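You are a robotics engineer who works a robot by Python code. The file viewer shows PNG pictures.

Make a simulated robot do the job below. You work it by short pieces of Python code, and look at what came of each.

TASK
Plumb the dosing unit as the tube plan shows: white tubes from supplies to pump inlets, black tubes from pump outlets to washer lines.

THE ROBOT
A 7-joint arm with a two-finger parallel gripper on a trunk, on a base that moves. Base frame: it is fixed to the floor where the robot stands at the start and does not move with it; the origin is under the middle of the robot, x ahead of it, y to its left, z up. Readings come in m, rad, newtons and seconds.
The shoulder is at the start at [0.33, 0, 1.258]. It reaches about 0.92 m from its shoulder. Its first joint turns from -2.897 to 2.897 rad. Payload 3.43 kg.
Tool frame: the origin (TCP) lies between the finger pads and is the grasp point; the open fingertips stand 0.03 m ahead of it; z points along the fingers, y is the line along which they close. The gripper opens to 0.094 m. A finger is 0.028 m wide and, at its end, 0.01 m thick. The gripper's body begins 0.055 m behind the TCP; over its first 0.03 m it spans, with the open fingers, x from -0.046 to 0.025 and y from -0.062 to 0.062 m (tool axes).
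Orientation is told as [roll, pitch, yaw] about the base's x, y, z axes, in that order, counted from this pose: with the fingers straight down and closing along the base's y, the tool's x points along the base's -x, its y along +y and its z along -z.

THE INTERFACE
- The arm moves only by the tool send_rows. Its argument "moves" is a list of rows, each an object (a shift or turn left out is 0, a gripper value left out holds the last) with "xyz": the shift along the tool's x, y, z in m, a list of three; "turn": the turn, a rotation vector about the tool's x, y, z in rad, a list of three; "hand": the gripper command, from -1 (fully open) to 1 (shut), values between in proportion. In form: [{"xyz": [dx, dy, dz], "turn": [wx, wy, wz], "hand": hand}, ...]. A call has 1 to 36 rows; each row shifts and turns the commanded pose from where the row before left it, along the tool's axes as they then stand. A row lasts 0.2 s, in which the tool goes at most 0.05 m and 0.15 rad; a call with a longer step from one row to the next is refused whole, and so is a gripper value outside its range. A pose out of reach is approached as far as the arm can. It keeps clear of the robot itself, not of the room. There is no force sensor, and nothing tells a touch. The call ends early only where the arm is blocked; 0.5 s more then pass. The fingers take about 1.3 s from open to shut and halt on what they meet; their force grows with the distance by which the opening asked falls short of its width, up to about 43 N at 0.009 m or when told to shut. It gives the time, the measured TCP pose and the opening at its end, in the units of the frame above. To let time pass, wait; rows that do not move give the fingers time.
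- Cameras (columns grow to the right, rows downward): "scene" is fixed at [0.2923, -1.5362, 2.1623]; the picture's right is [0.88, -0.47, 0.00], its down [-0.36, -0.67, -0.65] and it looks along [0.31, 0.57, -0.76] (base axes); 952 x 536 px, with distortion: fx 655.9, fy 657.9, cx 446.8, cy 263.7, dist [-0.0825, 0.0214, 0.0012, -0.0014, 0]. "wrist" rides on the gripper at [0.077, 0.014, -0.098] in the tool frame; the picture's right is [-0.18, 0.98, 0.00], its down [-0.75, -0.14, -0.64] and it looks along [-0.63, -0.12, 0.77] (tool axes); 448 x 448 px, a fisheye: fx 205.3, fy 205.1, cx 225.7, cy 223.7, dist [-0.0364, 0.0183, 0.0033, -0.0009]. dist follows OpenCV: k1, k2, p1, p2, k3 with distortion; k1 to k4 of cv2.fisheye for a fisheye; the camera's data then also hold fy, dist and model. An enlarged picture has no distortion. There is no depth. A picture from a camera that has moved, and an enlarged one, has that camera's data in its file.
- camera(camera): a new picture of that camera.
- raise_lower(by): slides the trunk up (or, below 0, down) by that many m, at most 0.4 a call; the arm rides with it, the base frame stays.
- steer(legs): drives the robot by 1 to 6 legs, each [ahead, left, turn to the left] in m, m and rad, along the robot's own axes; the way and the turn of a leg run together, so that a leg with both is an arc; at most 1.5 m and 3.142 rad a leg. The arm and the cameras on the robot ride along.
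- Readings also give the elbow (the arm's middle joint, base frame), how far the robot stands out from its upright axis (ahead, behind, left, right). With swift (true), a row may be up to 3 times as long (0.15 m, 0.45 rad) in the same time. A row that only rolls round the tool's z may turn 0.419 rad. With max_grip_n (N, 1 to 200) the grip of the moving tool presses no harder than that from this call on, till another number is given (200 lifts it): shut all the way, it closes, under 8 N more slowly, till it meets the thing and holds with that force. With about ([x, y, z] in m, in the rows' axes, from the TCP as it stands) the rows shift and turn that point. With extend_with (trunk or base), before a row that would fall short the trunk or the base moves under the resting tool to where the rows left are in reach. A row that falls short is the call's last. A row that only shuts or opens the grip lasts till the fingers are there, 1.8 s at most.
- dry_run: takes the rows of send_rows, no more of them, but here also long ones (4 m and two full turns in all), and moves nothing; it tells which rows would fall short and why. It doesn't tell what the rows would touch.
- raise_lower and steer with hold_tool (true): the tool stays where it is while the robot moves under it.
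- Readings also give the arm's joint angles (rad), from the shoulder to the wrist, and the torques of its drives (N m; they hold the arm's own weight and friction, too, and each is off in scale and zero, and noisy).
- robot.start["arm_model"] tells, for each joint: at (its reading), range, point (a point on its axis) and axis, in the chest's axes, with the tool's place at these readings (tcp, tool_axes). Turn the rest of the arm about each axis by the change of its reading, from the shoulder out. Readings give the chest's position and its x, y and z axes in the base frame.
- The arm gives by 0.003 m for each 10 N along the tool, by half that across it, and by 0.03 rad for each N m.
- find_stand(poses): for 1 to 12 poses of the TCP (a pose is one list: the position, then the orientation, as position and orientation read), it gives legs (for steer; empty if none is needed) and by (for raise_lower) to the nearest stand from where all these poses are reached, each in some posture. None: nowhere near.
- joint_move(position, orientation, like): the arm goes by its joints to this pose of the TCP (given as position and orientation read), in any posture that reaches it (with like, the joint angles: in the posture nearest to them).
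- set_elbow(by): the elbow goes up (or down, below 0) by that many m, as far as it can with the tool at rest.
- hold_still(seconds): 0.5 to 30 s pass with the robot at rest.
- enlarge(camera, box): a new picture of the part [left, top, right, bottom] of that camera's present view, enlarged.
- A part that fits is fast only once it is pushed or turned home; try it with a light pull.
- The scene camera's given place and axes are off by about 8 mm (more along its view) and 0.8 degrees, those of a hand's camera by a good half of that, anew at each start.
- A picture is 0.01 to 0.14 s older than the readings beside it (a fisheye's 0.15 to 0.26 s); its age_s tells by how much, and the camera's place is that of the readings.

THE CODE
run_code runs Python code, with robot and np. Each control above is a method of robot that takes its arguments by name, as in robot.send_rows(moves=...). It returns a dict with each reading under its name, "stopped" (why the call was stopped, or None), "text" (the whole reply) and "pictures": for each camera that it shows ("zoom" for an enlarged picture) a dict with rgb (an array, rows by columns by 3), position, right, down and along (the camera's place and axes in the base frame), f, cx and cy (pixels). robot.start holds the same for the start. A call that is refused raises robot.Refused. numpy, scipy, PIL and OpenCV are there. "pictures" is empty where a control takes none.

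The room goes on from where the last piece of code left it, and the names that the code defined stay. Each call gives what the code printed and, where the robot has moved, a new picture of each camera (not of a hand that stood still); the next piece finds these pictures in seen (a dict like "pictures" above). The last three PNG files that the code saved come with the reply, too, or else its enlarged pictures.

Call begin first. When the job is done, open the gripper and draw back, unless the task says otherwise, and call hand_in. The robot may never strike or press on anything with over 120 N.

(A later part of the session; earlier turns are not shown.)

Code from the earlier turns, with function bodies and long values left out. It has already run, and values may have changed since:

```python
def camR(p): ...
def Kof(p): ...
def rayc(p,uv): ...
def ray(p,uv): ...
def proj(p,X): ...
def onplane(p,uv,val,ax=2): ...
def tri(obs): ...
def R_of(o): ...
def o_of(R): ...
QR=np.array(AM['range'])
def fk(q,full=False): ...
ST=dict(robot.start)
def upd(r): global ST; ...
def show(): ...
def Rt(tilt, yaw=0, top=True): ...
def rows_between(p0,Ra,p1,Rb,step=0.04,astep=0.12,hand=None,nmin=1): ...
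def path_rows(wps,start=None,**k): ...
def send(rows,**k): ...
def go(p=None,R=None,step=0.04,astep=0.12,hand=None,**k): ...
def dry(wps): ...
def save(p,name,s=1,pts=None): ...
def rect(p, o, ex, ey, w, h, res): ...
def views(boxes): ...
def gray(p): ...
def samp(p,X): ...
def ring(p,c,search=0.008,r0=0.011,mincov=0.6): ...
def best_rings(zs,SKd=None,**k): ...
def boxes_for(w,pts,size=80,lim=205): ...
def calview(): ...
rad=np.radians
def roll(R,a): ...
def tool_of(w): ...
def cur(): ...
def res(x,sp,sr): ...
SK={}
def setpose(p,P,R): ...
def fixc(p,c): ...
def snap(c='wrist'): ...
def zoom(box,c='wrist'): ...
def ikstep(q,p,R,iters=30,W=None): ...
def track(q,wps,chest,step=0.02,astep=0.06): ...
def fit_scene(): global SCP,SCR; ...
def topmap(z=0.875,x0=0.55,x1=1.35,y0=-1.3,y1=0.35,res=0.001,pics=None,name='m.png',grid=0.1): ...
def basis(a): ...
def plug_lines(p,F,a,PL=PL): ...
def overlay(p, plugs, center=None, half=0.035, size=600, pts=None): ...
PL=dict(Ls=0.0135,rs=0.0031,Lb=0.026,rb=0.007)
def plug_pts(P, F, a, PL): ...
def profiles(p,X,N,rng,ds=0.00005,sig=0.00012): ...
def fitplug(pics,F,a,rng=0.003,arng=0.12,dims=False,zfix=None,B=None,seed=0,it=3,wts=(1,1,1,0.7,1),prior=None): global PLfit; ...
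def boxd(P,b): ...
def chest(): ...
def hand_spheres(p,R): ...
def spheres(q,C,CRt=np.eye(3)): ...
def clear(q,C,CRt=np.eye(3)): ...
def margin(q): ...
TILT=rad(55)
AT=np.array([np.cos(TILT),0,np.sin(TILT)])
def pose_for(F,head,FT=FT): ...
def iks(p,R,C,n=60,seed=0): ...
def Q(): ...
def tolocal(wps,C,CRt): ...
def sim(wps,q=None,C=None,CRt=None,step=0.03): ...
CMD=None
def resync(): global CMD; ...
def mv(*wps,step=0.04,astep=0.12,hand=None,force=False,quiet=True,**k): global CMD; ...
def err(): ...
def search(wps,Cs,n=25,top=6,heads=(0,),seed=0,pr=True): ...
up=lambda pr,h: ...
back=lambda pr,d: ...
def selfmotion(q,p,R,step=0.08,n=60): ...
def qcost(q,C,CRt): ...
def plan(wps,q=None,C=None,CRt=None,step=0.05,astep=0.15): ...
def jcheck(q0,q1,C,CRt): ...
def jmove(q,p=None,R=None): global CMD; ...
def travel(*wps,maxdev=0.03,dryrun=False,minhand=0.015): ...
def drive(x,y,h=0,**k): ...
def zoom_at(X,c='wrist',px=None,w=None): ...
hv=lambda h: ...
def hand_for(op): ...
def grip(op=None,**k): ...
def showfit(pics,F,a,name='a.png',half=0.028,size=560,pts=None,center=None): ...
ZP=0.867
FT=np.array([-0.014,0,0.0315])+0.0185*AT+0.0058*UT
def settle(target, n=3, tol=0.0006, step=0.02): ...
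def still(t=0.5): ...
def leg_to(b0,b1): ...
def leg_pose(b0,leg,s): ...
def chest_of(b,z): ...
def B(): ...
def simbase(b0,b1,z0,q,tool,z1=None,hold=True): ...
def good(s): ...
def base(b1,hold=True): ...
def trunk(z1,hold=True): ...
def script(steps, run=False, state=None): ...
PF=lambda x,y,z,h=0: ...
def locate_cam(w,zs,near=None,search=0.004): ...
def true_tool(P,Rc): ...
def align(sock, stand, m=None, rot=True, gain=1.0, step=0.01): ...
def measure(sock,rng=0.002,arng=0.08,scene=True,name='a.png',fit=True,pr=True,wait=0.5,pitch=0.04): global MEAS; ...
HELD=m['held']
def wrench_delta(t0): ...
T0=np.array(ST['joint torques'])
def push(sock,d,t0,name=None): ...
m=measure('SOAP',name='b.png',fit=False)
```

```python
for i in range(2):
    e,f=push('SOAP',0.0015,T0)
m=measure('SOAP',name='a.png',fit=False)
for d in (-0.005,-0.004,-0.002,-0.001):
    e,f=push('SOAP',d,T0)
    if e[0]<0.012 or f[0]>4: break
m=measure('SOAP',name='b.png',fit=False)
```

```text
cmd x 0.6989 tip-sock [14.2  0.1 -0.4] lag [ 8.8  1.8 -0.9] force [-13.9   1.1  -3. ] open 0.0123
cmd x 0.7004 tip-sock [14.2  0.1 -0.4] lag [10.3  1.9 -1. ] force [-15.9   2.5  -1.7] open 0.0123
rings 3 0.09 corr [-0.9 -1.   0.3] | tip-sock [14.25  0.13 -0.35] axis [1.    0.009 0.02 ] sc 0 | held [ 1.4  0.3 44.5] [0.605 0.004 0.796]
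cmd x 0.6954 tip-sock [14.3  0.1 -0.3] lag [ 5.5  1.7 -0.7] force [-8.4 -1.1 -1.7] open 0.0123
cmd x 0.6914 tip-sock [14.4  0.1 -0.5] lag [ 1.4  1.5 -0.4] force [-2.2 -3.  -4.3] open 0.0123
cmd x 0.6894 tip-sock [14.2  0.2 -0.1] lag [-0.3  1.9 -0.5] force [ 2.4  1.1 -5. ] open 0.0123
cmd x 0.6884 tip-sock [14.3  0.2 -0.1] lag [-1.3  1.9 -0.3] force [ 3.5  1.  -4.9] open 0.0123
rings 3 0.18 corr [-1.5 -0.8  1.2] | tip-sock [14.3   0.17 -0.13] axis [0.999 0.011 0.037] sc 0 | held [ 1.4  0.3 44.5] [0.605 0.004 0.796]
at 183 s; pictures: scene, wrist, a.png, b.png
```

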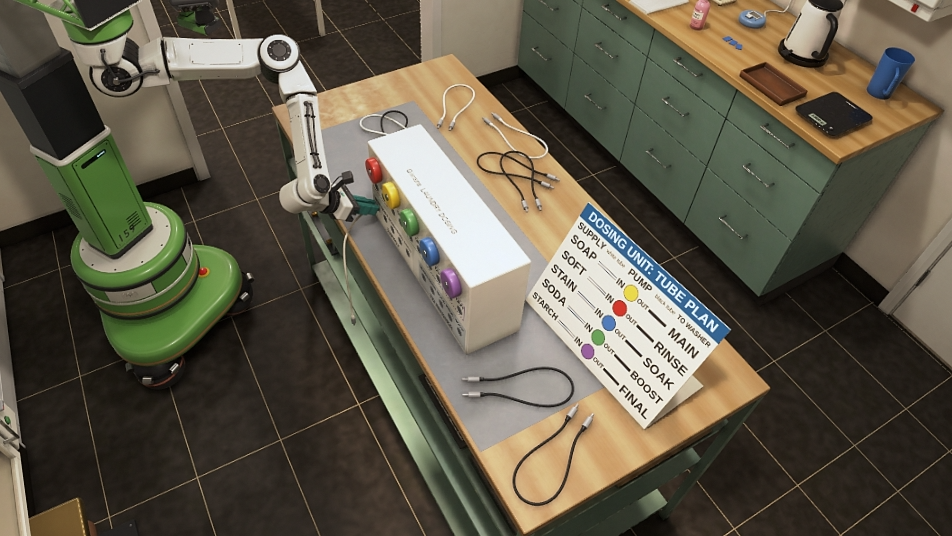

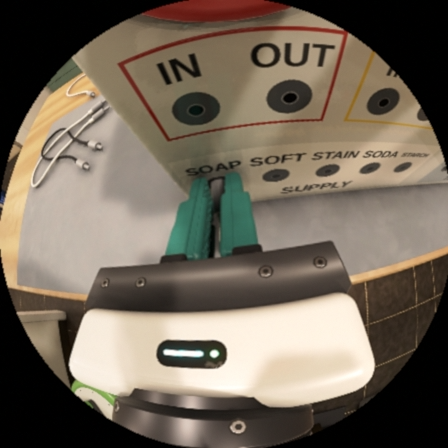

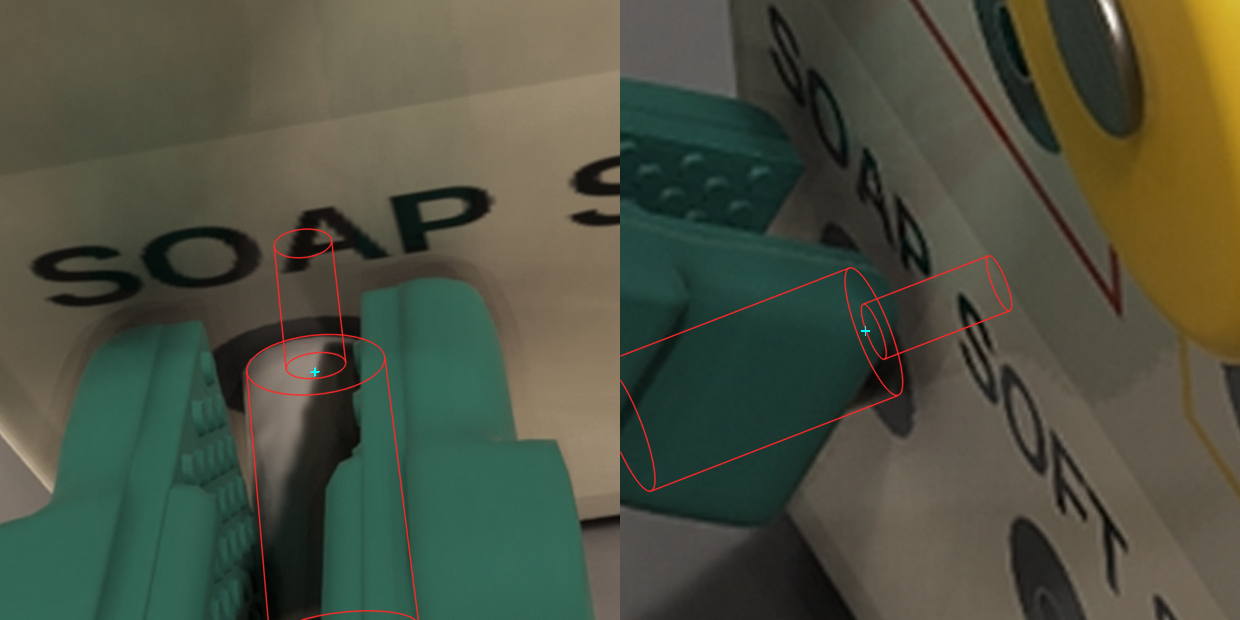

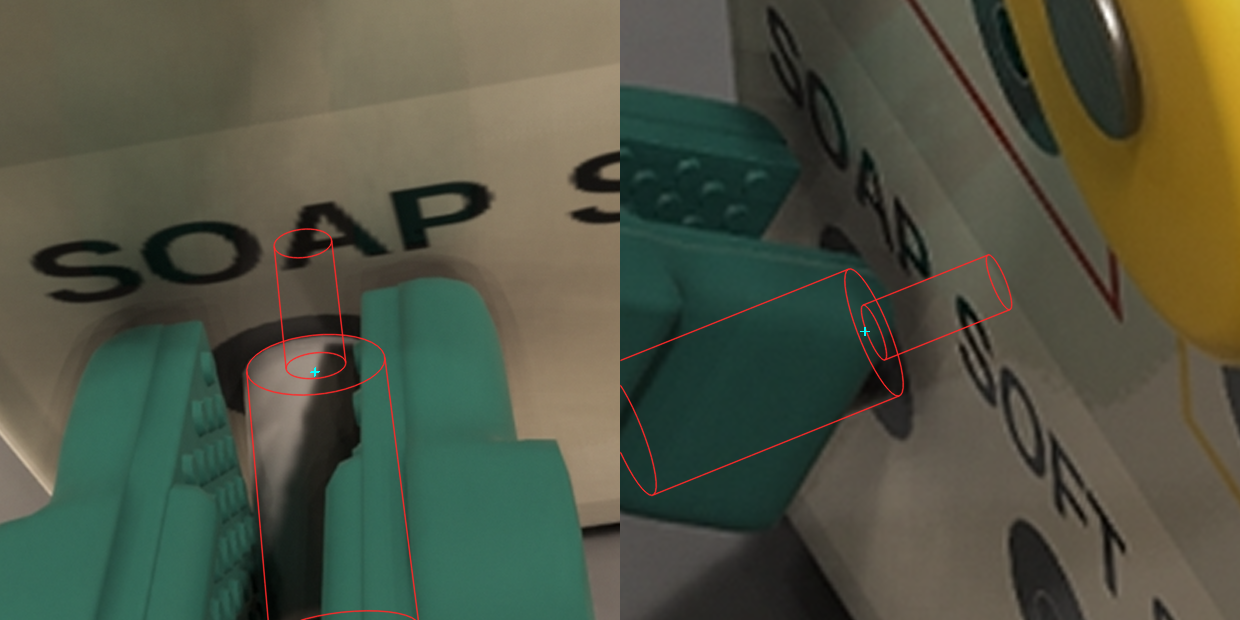

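```python
def release(op=0.024):
    grip(op);mv((CMD[0]+[-0.012,0,0.012],None),(CMD[0]+[-0.04,0,0.05],None),step=0.01);still()
mv((CMD[0]+[0.003,0,0],None));release()
def check_seated(sock,name='a.png',scene=True):
    w=snap();s=SK[sock];zp=zoom_at(s-[0.012,0,0],px=80,w=w)
    zs=[zp]+[zoom_at(np.array([0.726,s[1]+dy,z]),px=110,w=w) for dy in (-0.06,0.06) for z in (0.925,0.99)]
    P,Rc,x,n,rms=locate_cam(w,zs,s[1]);zp=setpose(zp,P,Rc);pics=[zp]+([zoom_at(s,'scene',120)] if scene else [])
    prior=lambda Fs,As:0.004*((As[:,1]/0.02)**2+(As[:,2]/0.02)**2+((Fs[:,1]-s[1])/0.0005)**2+((Fs[:,2]-s[2])/0.0005)**2)
    F,a,sc=fitplug(pics,s,[1,0,0],0.003,0.03,wts=(0,1,0.7,1.5,0),prior=prior)
    print(sock,'rings',n,'body front - socket, mm',np.round((F-s)*1e3,2),'axis',np.round(a,3),round(sc,2))
    if name: showfit(pics,F,a,name,half=0.03,size=620,center=s-[0.012,0,0])
    return F-s
check_seated('SOAP');save(zoom([290,190,470,350],'scene'),'b.png')
```

```text
SOAP rings 6 body front - socket, mm [ 0.48  0.04 -0.26] axis [ 1.    -0.007  0.018] 0.59
at 187 s; pictures: scene, wrist, a.png, b.png
```

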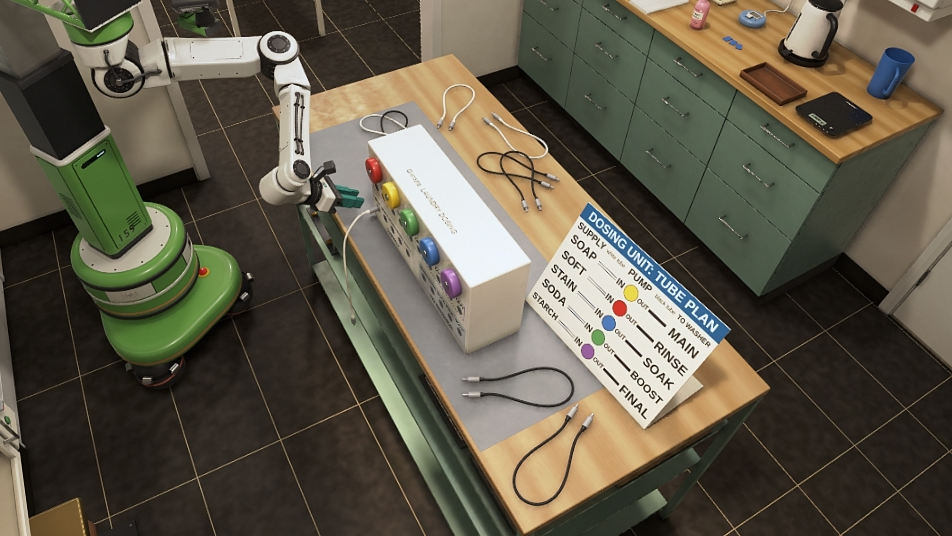

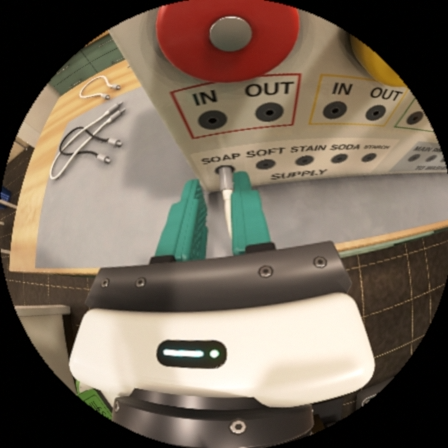

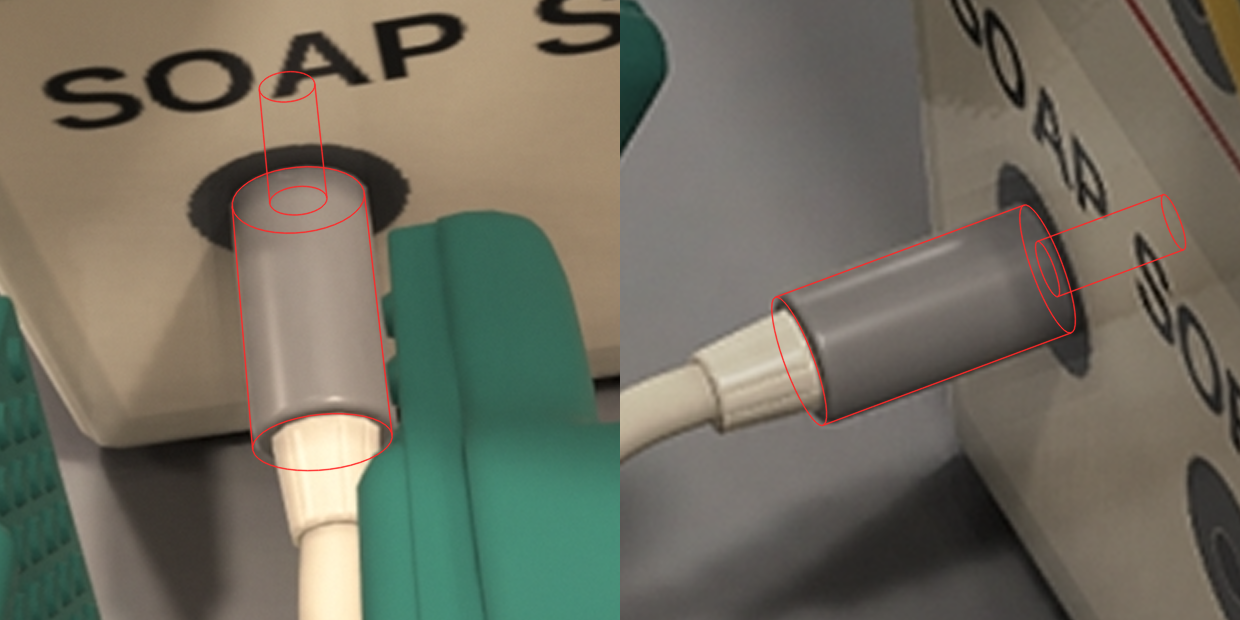

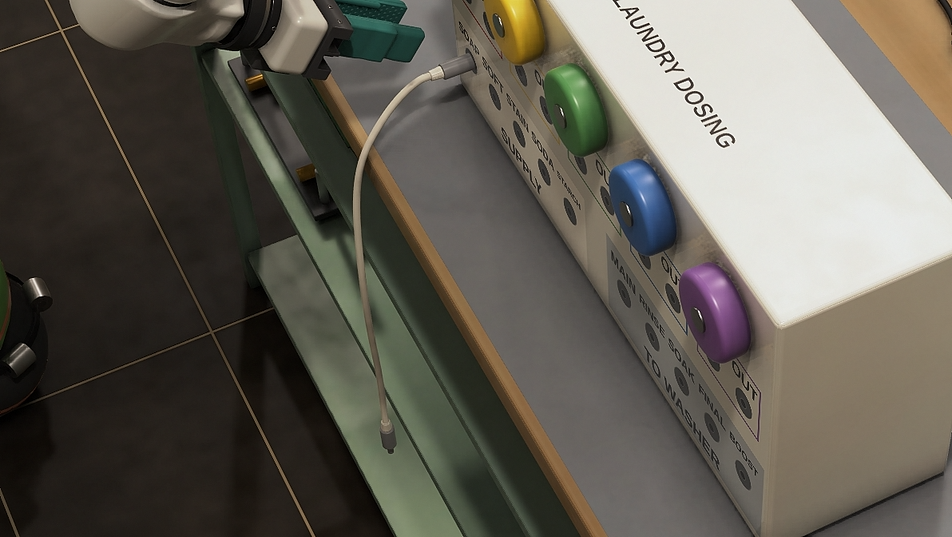

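```python
def qcost(q,C,CRt):
    m=np.minimum(q-QR[:,0],QR[:,1]-q);c=(1/(np.minimum(m,1.0)+0.05)**2).sum()*0.1
    ca,_=clear(q,C,CRt);c+=(max(0,0.10-ca)/0.04)**2
    c+=0.09/(abs(q[1])+0.2)**2+(max(0,q[1]-1.25)/0.35)**2
    return c
DONE={}
def aim(sock,name='a.png',rng=0.003,arng=0.1,pitch=0.04,scene=True):
    global HELD
    m=measure(sock,rng,arng,name=None,pitch=pitch,scene=scene);HELD=m['held']
    align(sock,0.006)
    m=measure(sock,0.001,0.04,name=name,pitch=0.03,scene=scene);HELD=m['held']
def seat(sock,scene=True):
    for i in range(5):
        align(sock,0.002,rot=(i==0),gain=1.0 if i<2 else 0.7);m=measure(sock,name=None,fit=False,scene=False,pr=False);e=m['tip']-SK[sock]
        if np.hypot(e[1],e[2])<0.0005: break
    print('aimed',np.round(e*1e3,2),np.round(m['a'],3),i)
    T0=np.array(ST['joint torques']);x0=CMD[0][0]-e[0];stall=0
    for i in range(16):
        last=e[0];e,f=push(sock,0.002 if e[0]<0.003 else (0.004 if e[0]<0.007 else 0.002),T0);lag=CMD[0][0]-x0-e[0]
        if e[0]<0.0025 and lag>0.0045: mv((CMD[0]-[lag+0.005,0,0],None),step=0.004);raise RuntimeError('did not enter')
        if e[0]>0.0128 and e[0]-last<0.0004 and lag>0.005: break
        if lag>0.015 or f[0]<-32: print('FORCE CAP');break
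    d=e[0]
    e,f=push(sock,-(lag+0.0005),T0);e,f=push(sock,-0.003,T0)
    ok=d>0.0128 and e[0]>d-0.0007;print('depth %.1f, after pull %.1f'%(d*1e3,e[0]*1e3),'OK' if ok else 'NOT FAST')
    mv((CMD[0]+[0.003,0,0],None))
    if not ok: raise RuntimeError('not seated')
    release();DONE[sock]=check_seated(sock,'b.png',scene)
DONE['SOAP']=0
steps=[('t',PF(0.62,-0.33,1.05,-10),PF(0.62,-0.2,1.1,-40)),('r',[0.12,0.28,rad(-25)]),('t',PF(0.85,-0.05,1.1,-60)),('r',[0.18,0.3,rad(-10)]),('t',PF(0.9,-0.12,1.0,-90))]
st=script(steps)
```

```text
t BAD {'ok': True, 'margin': 0.002, 'arm': 0.133, 'hand': 0.066, 'jump': 0, 'q': array([-2.06,  1.29,  1.58,  2.55, -0.7 , -1.13,  2.26])}
r BAD {'ok': True, 'margin': 0.018, 'arm': 0.299, 'hand': 0.225, 'jump': 0.0, 'bx': (np.float64(0.06), np.float64(0.12)), 'q': array([-2.06,  1.29,  1.58,  2.55, -0.7 , -1.13,  2.26])}
t BAD {'ok': True, 'margin': 0.044, 'arm': 0.307, 'hand': 0.256, 'jump': 0, 'q': array([-1.41,  1.69,  1.82,  2.18, -1.17, -0.37,  2.72])}
r  {'ok': True, 'margin': 0.286, 'arm': 0.311, 'hand': 0.256, 'jump': 0.0, 'bx': (np.float64(0.12), np.float64(0.18)), 'q': array([-1.41,  1.69,  1.82,  2.18, -1.17, -0.37,  2.72])}
t  {'ok': True, 'margin': 0.297, 'arm': 0.211, 'hand': 0.156, 'jump': 0, 'q': array([-0.46,  1.8 ,  2.14,  1.92, -0.13,  0.01,  1.68])}
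at 187 s; pictures: none, as the robot has not moved
```

```python
def base(b1,hold=True,tries=3):
    b1=np.array(b1,float)
    for i in range(tries):
        s=simbase(B(),b1,ST['chest position'][2],Q(),CMD,hold=hold)
        if not good(s): raise RuntimeError('unsafe base move %s'%s)
        r=upd(robot.steer(legs=[[float(a) for a in leg_to(B(),b1)]],hold_tool=hold));resync()
        if r.get('stopped'): raise RuntimeError(r['text'])
        if np.abs(B()-b1).max()<0.04: return
        print('base landed',B(),'for',b1,Q(),r['text'].split('\n')[-1])
        if hold: travel(CMD)
    raise RuntimeError('base did not arrive')
steps=[('t',PF(0.66,-0.36,1.0,-10),PF(0.64,-0.3,1.03,-25)),('b',[0.12,0.42,rad(-45)]),('t',PF(0.78,-0.15,1.03,-50)),('b',[0.2,0.42,rad(-20)]),('t',PF(0.9,-0.12,1.0,-90))]
st=script(steps)
```

```text
t  {'ok': True, 'margin': 0.198, 'arm': 0.133, 'hand': 0.066, 'jump': 0, 'q': array([-1.48,  1.3 ,  1.75,  2.37, -0.3 , -1.55,  1.68])}
b  {'ok': np.True_, 'margin': 0.112, 'arm': 0.205, 'hand': 0.143, 'jump': 0.2, 'bx': (np.float64(0.06), np.float64(0.12)), 'q': array([-0.48,  1.12,  1.5 ,  2.  , -0.18, -1.9 ,  1.65])}
t  {'ok': True, 'margin': 0.286, 'arm': 0.201, 'hand': 0.134, 'jump': 0, 'q': array([-1.34,  1.23,  1.67,  2.15, -0.53, -0.99,  2.24])}
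b  {'ok': np.True_, 'margin': 0.274, 'arm': 0.187, 'hand': 0.186, 'jump': 0.16, 'bx': (np.float64(0.12), np.float64(0.2)), 'q': array([-0.41,  0.97,  1.54,  2.26, -0.22, -1.52,  2.09])}
t  {'ok': True, 'margin': 0.362, 'arm': 0.187, 'hand': 0.156, 'jump': 0, 'q': array([-0.46,  1.79,  2.18,  1.75, -0.57,  0.04,  2.02])}
at 187 s; pictures: none, as the robot has not moved
```

```python
script(steps[:-1]+[('t',PF(0.9,-0.05,1.05,-70))],True);grip(0.09);still();show()
w=snap();zz=[zoom_at([0.9,y,ZP],px=130,w=w) for y in (-0.1,)]
topmap(z=ZP,x0=0.7,x1=1.2,y0=-0.3,y1=0.15,res=0.0006,pics=[snap('scene'),w]+zz,grid=0.05)
save(zoom([345,95,435,146],'scene'),'a.png')
```

```text
t 204.4 p [0.8878, -0.0153, 1.0744] o [0.006, 0.958, 1.926] open 0.0904 
 q [-0.867, 1.44, 1.761, 2.068, -0.857, -0.6, 2.506] elbow [0.8456, 0.4668, 1.266] base [0.199, 0.4236, -0.341] chest [0.5133, 0.3122, 1.3203]
at 204 s; pictures: scene, wrist, m.png, a.png
```

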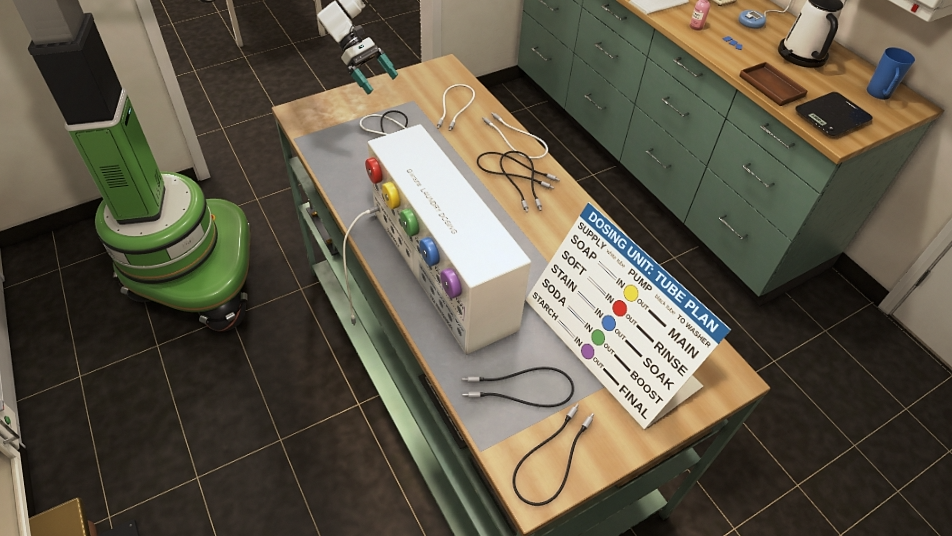

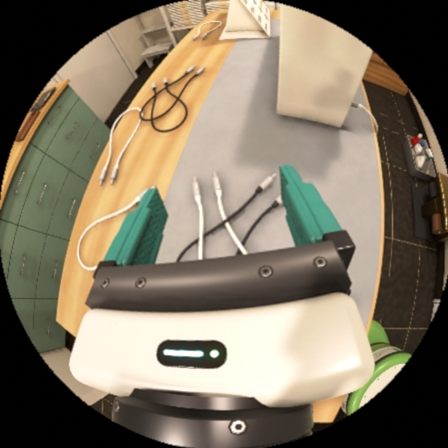

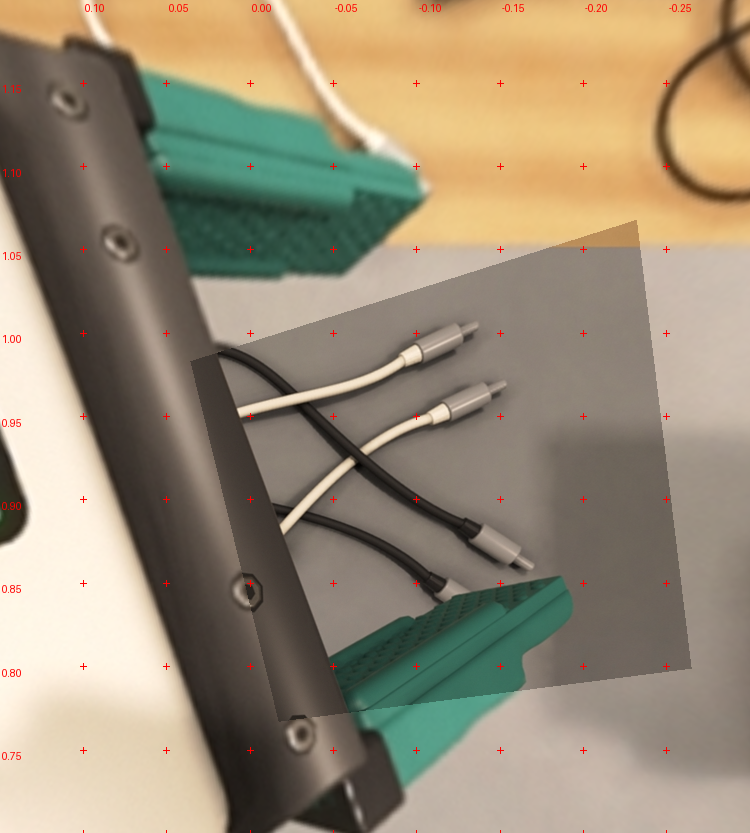

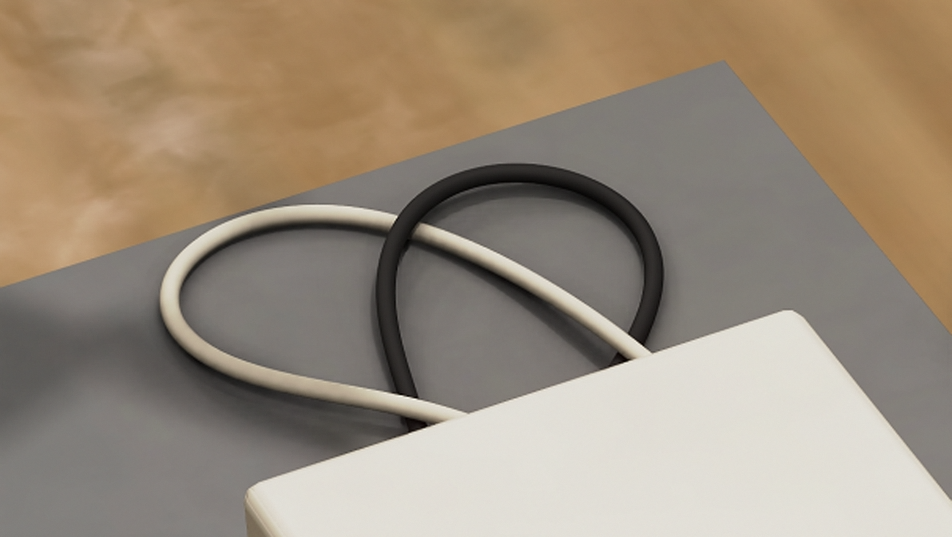

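```python
def find_plug(Fg,hg,rng=0.005,arng=0.25,scene=False,z=ZP,name=None):
    still();w=snap();Fg=np.array([Fg[0],Fg[1],z]);D=np.linalg.norm(w['position']-Fg)
    pics=[zoom_at(Fg-hv(hg)*0.006,px=max(60,0.07/D*205),w=w)]+([zoom_at(Fg,'scene')] if scene else [])
    prior=lambda Fs,As:0.004*(As[:,2]/0.03)**2
    F,a,s=fitplug(pics,Fg,hv(hg),rng,arng,zfix=z,prior=prior,it=4);h=np.arctan2(a[1],a[0])
    print('plug',np.round(F,4),'heading %.1f'%np.degrees(h),'pitch %.3f'%a[2],'score %.2f'%s)
    if name: showfit(pics,F,a,name,half=0.035,size=500)
    return F,h,pics
def hover(F,h,hgt=0.07):
    g=pose_for([F[0],F[1],ZP],h,FT);grip(0.04);travel(up(g,hgt));return g
def take(F,h,ft=None,R=None,op=0.026,name='b.png'):
    global HELD
    ft=FT if ft is None else ft;R=Rt(TILT,h) if R is None else R;g=(np.array([F[0],F[1],ZP])-R@ft,R)
    grip(op);mv(up(g,0.03),step=0.02);e=settle(up(g,0.012),n=2,tol=0.001);mv((CMD[0]-[0,0,0.012],None),step=0.006);still()
    e=cur()[0]-g[0];o=grip();still();print('grasp error mm',np.round(e*1e3,1),'opening',o)
    HELD=[ft+0.001*(R.T@hv(h)),R.T@hv(h)]
    if name:
        z=zoom_at(F);save(overlay(z,[(F,hv(h))],half=0.03,size=500)[0],name)
    if not 0.0105<o<0.0135: raise RuntimeError('bad grasp')
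F,h,_=find_plug([1.001,-0.125],rad(-70));g=hover(F,h);F,h,_=find_plug(F,h,0.003,0.1,name='a.png')
```

```text
plug [ 0.9992 -0.1238  0.867 ] heading -65.0 pitch -0.001 score 0.50
plug [ 1.0003 -0.1238  0.867 ] heading -64.2 pitch 0.030 score 0.53
at 208 s; pictures: scene, wrist, a.png
```

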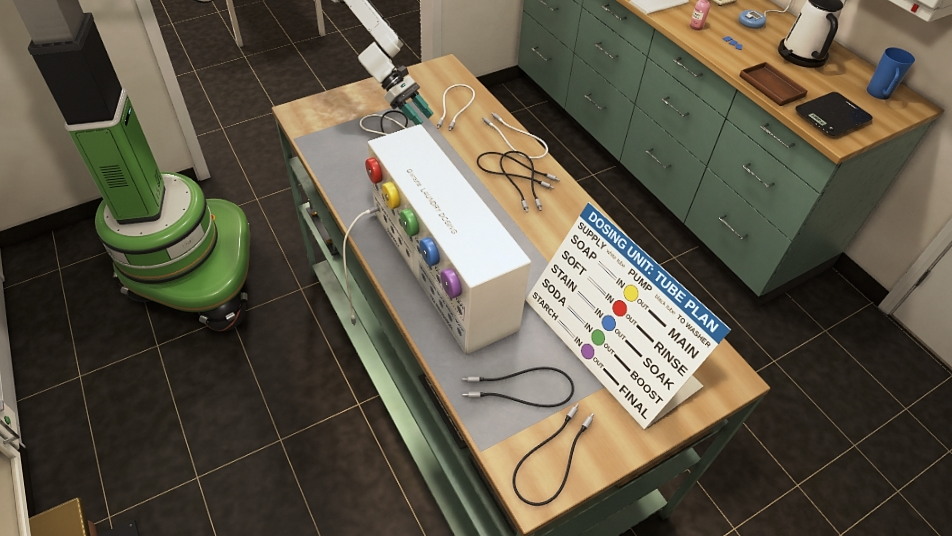

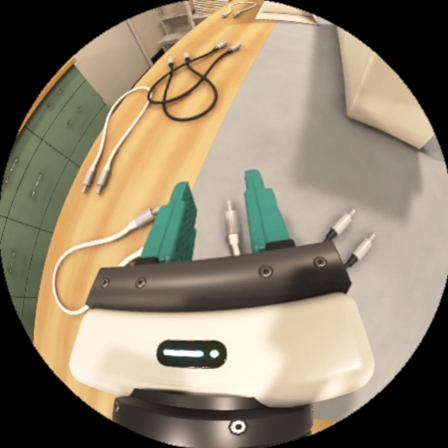

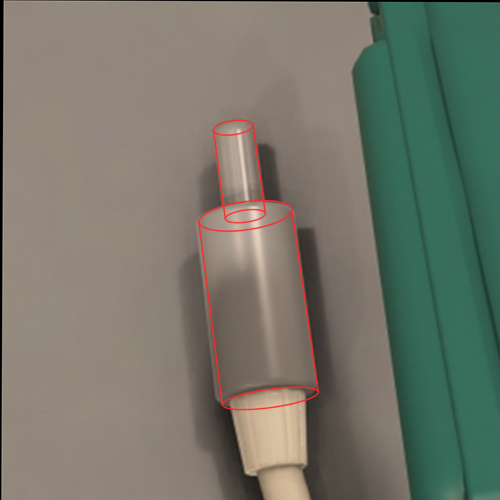

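```python
take(F,h);g=CMD
mv(up(g,0.05),step=0.01)
script([('t',PF(0.99,-0.08,1.08,-60))],True);still()
save(zoom([320,50,500,151],'scene'),'a.png');show()
```

```text
grasp error mm [0.4 1.  2.6] opening 0.0121
t 217.6 p [0.9715, -0.0494, 1.1034] o [-0.002, 0.96, 2.095] open 0.0115 
 q [-0.757, 1.381, 1.6, 1.841, -0.906, -0.726, 2.55] elbow [0.8625, 0.425, 1.25] base [0.199, 0.4236, -0.341] chest [0.5127, 0.3123, 1.3227]
at 218 s; pictures: scene, wrist, b.png, a.png
```

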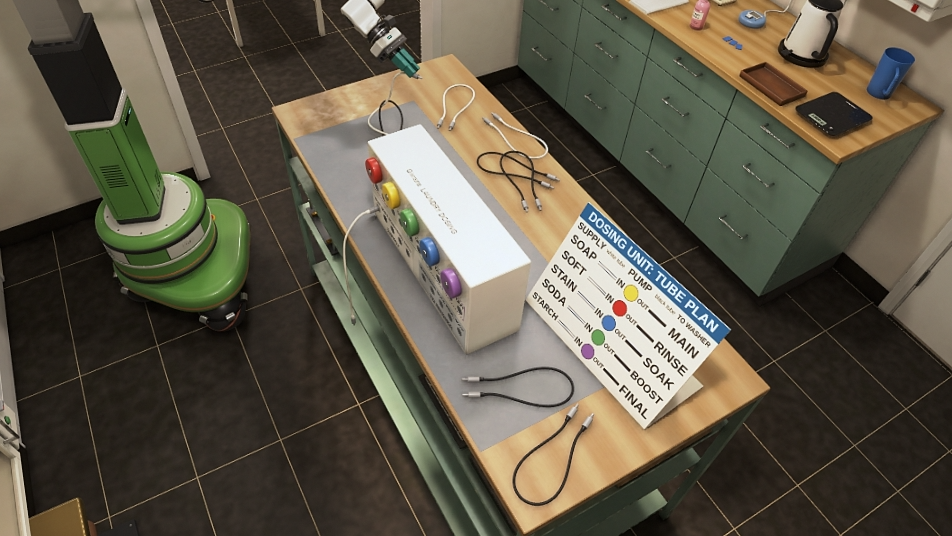

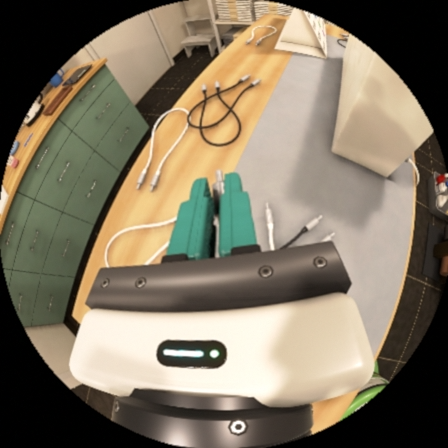

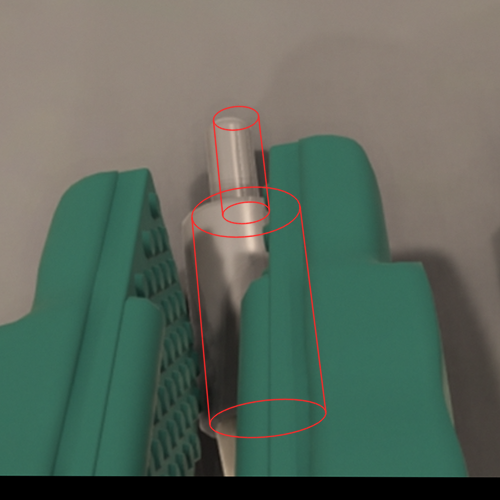

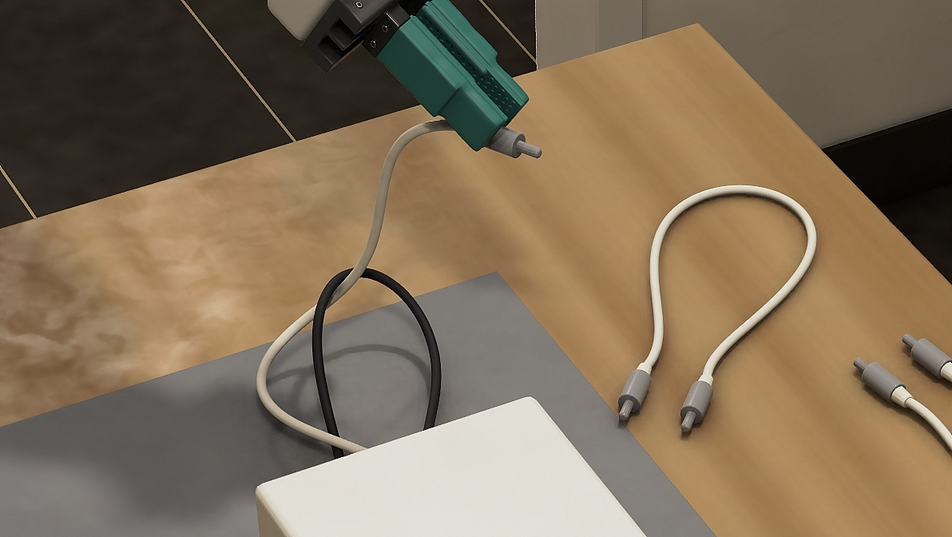

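```python
def inhand(scene=True,rng=0.004,arng=0.25,pitch=0.15,name='a.png'):
    global HELD
    still();w=snap();p,R=tool_of(w);F=p+R@HELD[0];a=R@HELD[1];y=R[:,1];u=np.cross(y,a)
    pics=[zoom_at(F,px=76,w=w)]+([zoom_at(F,'scene',120)] if scene else [])
    prior=lambda Fs,As:0.004*(((As@y)/0.015)**2+(((Fs-p)@y)/0.001)**2+((As@u)/pitch)**2)
    F,a,sc=fitplug(pics,F,a,rng,arng,wts=(2,0.8,1,0.5,2),prior=prior,it=4);HELD=[R.T@(F-p),R.T@a]
    L=np.array([-0.014,0,0.0315]);ut=np.array([HELD[1][2],0,-HELD[1][0]]);Fc=np.array([0.014,0,0.0315])
    print('held',np.round(HELD[0]*1e3,1),np.round(HELD[1],3),'tilt needed %.1f'%np.degrees(np.arctan2(HELD[1][2],HELD[1][0])),'axis over corner %.1f'%((HELD[0]-L)@ut*1e3),'front clear %.1f'%((HELD[0]-Fc)@HELD[1]*1e3),'score %.2f'%sc,'open',ST['opening'])
    if name: showfit(pics,F,a,name,half=0.03,size=620)
inhand()
```

```text
held [-2.5 -0.2 48. ] [0.601 0.01  0.799] tilt needed 53.1 axis over corner -0.7 front clear 3.2 score 0.45 open 0.0115
at 218 s; pictures: scene, wrist, a.png
```

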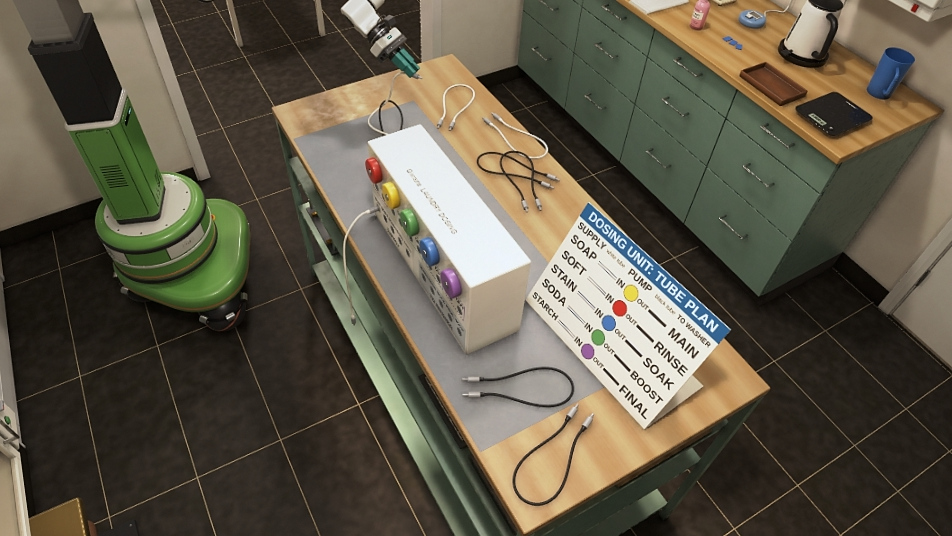

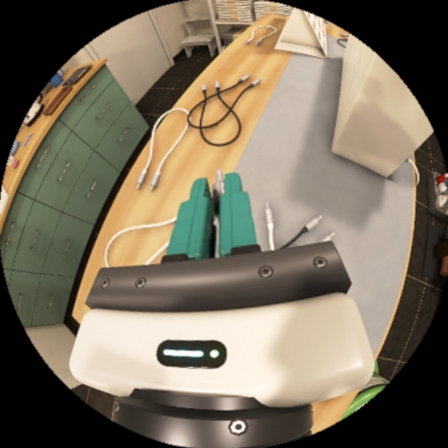

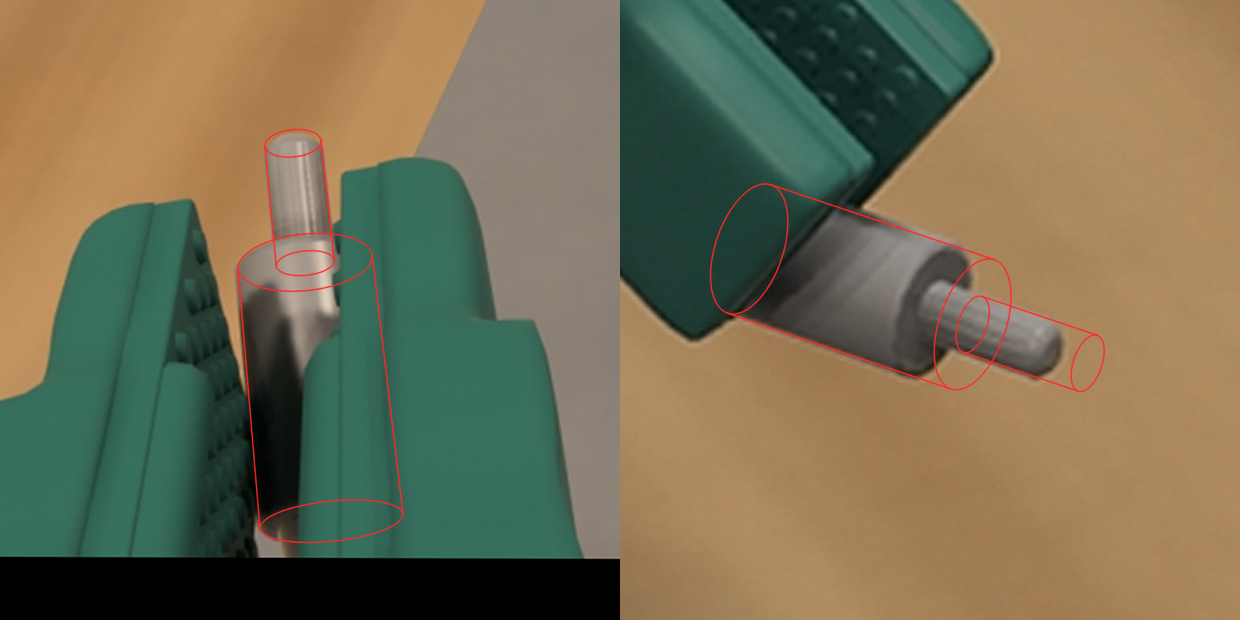

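```python
gg=pose_for([1.02,-0.17,ZP],rad(-64),FT)
travel(up(gg,0.06));mv(up(gg,0.015),step=0.01);settle(up(gg,0.008),n=1);mv((CMD[0]-[0,0,0.0045],None),step=0.003);still();print(cur()[0]-gg[0])
grip(0.024);mv((CMD[0]+[0,0,0.05],None),step=0.01);grip(0.04)
F,h,_=find_plug([1.02,-0.17],rad(-64),0.006,0.3,name='a.png')
```

```text
[-0.0008 -0.0007  0.0011]
plug [ 1.0186 -0.1713  0.867 ] heading -68.6 pitch 0.031 score 0.53
at 228 s; pictures: scene, wrist, a.png
```

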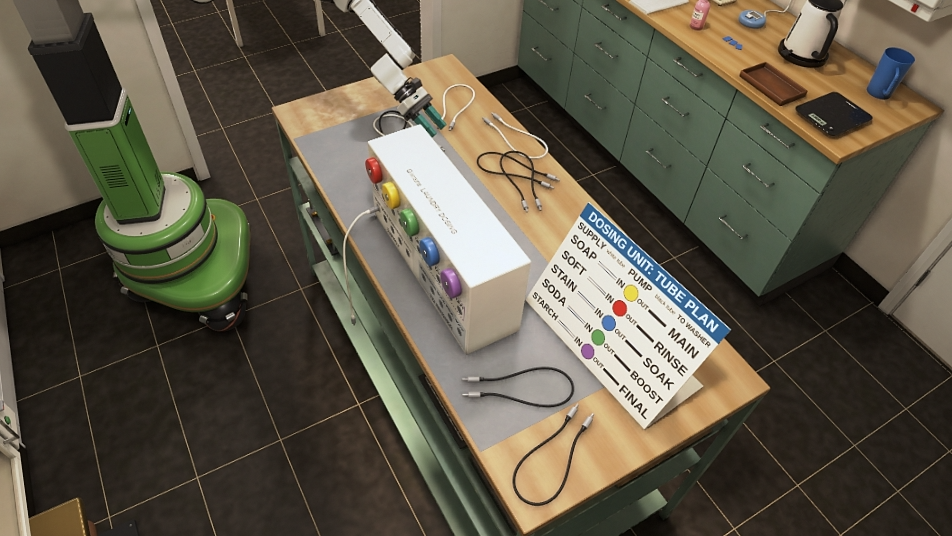

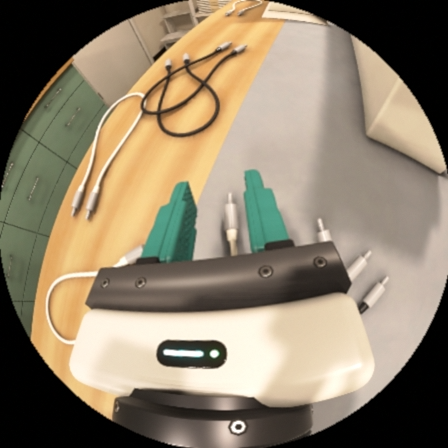

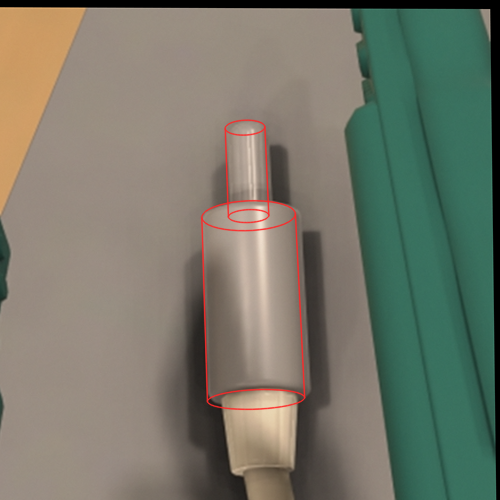

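```python
PL.update(rb=0.00695,Ls=0.0137,rs=0.0029,Lb=0.026)
def take(F,h,ft=None,R=None,op=0.026,name='b.png'):
    global HELD
    ft=FT if ft is None else ft;R=Rt(TILT,h) if R is None else R;g=(np.array([F[0],F[1],ZP])-R@ft,R)
    grip(op);mv(up(g,0.03),step=0.02);e=settle(up(g,0.012),n=2,tol=0.001);mv((CMD[0]-[0,0,0.010],None),step=0.005);still();t0=np.array(ST['joint torques']);log=[]
    for i in range(4):
        mv((CMD[0]-[0,0,0.0025 if i==0 else 0.0012],None));still();e=cur()[0]-g[0];f=wrench_delta(t0);log.append((round(e[2]*1e3,1),round(f[2],1)))
        if e[2]<-0.0005 or f[2]>7: break
    o=grip();still();e=cur()[0]-g[0];print('height, force:',[(float(a),float(b)) for a,b in log],'grasp error mm',np.round(e*1e3,1),'opening',o)
    HELD=[ft+0.001*(R.T@hv(h)),R.T@hv(h)]
    if name:
        z=zoom_at(F);save(overlay(z,[(F,hv(h))],half=0.03,size=500)[0],name)
    if not 0.0105<o<0.0135: raise RuntimeError('bad grasp')
    mv((CMD[0]+[0,0,0.04],None),step=0.01);print('opening lifted',ST['opening'])
take(F,h)
script([('t',PF(0.99,-0.10,1.05,-60),PF(0.96,-0.10,1.2,-55))],True);still()
save(zoom([320,30,500,131],'scene'),'a.png');show()
```

```text
height, force: [(-0.9, 1.6)] grasp error mm [-0.1 -2.  -1.3] opening 0.0126
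opening lifted 0.0126
t 239.7 p [0.9393, -0.0703, 1.2237] o [-0.004, 0.962, 2.178] open 0.0126 
 q [-0.646, 1.379, 1.264, 1.96, -0.923, -1.147, 2.466] elbow [0.8723, 0.3896, 1.2621] base [0.199, 0.4236, -0.341] chest [0.5134, 0.3109, 1.3211]
at 240 s; pictures: scene, wrist, b.png, a.png
```

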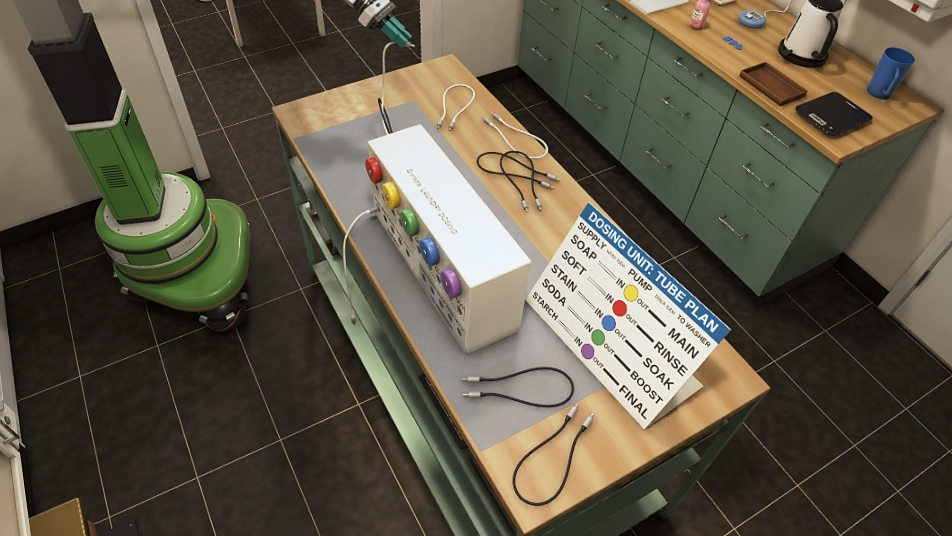

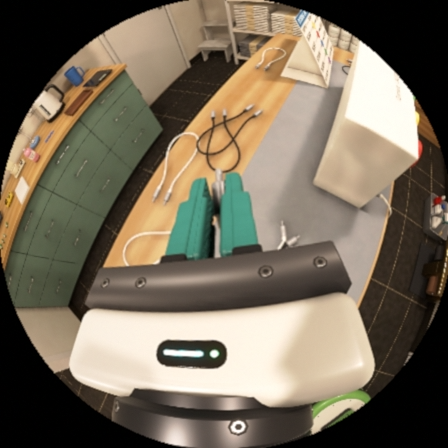

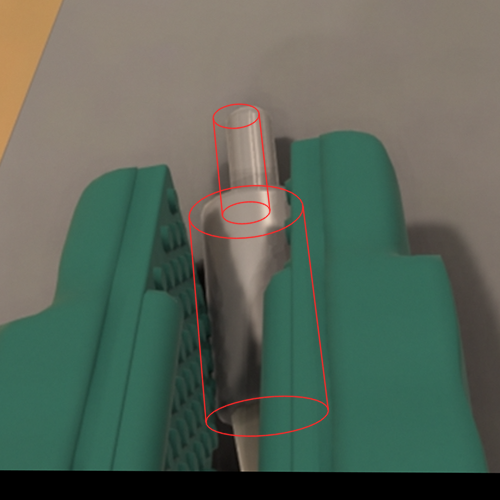

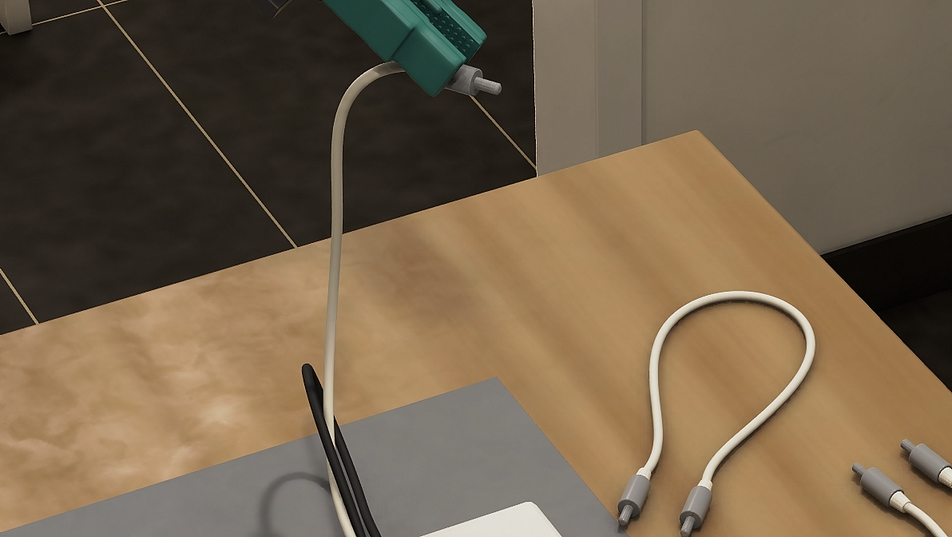

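```python
def PT_(x,y,z,h=0,t=55):
    R=Rt(rad(t),rad(h));return np.array([x,y,z])-R@FT,R
trunk(1.39,hold=False);still();z1=zoom([320,50,500,151],'scene')
script([('t',PT_(0.98,-0.05,1.33,-50,70))],True);still();z2=zoom([320,50,500,151],'scene')
save(np.vstack([z1['rgb'],z2['rgb']]),'a.png');show()
```

```text
Traceback (most recent call last):
  File "code61", line 5, in <module>
    script([('t',PT_(0.98,-0.05,1.33,-50,70))],True);still();z2=zoom([320,50,500,151],'scene')
    ~~~~~~^^^^^^^^^^^^^^^^^^^^^^^^^^^^^^^^^^^^^^^^^^
  File "code37", line 51, in script
    if st[0]=='t': travel(*st[1:])
                   ~~~~~~^^^^^^^^^
  File "code25", line 49, in travel
    jmove(qs[-1],np.array(wps[-1][0],float),wps[-1][1]);return qs
    ~~~~~^^^^^^^^^^^^^^^^^^^^^^^^^^^^^^^^^^^^^^^^^^^^^^
  File "code25", line 30, in jmove
    r=upd(robot.joint_move(position=[float(a) for a in p],orientation=[float(a) for a in o_of(R)],like=[float(a) for a in q]))
          ~~~~~~~~~~~~~~~~^^^^^^^^^^^^^^^^^^^^^^^^^^^^^^^^^^^^^^^^^^^^^^^^^^^^^^^^^^^^^^^^^^^^^^^^^^^^^^^^^^^^^^^^^^^^^^^^^^^
Refused: it found no way there; nothing moved
at 243 s; pictures: scene, wrist, 588_zoom.png
```

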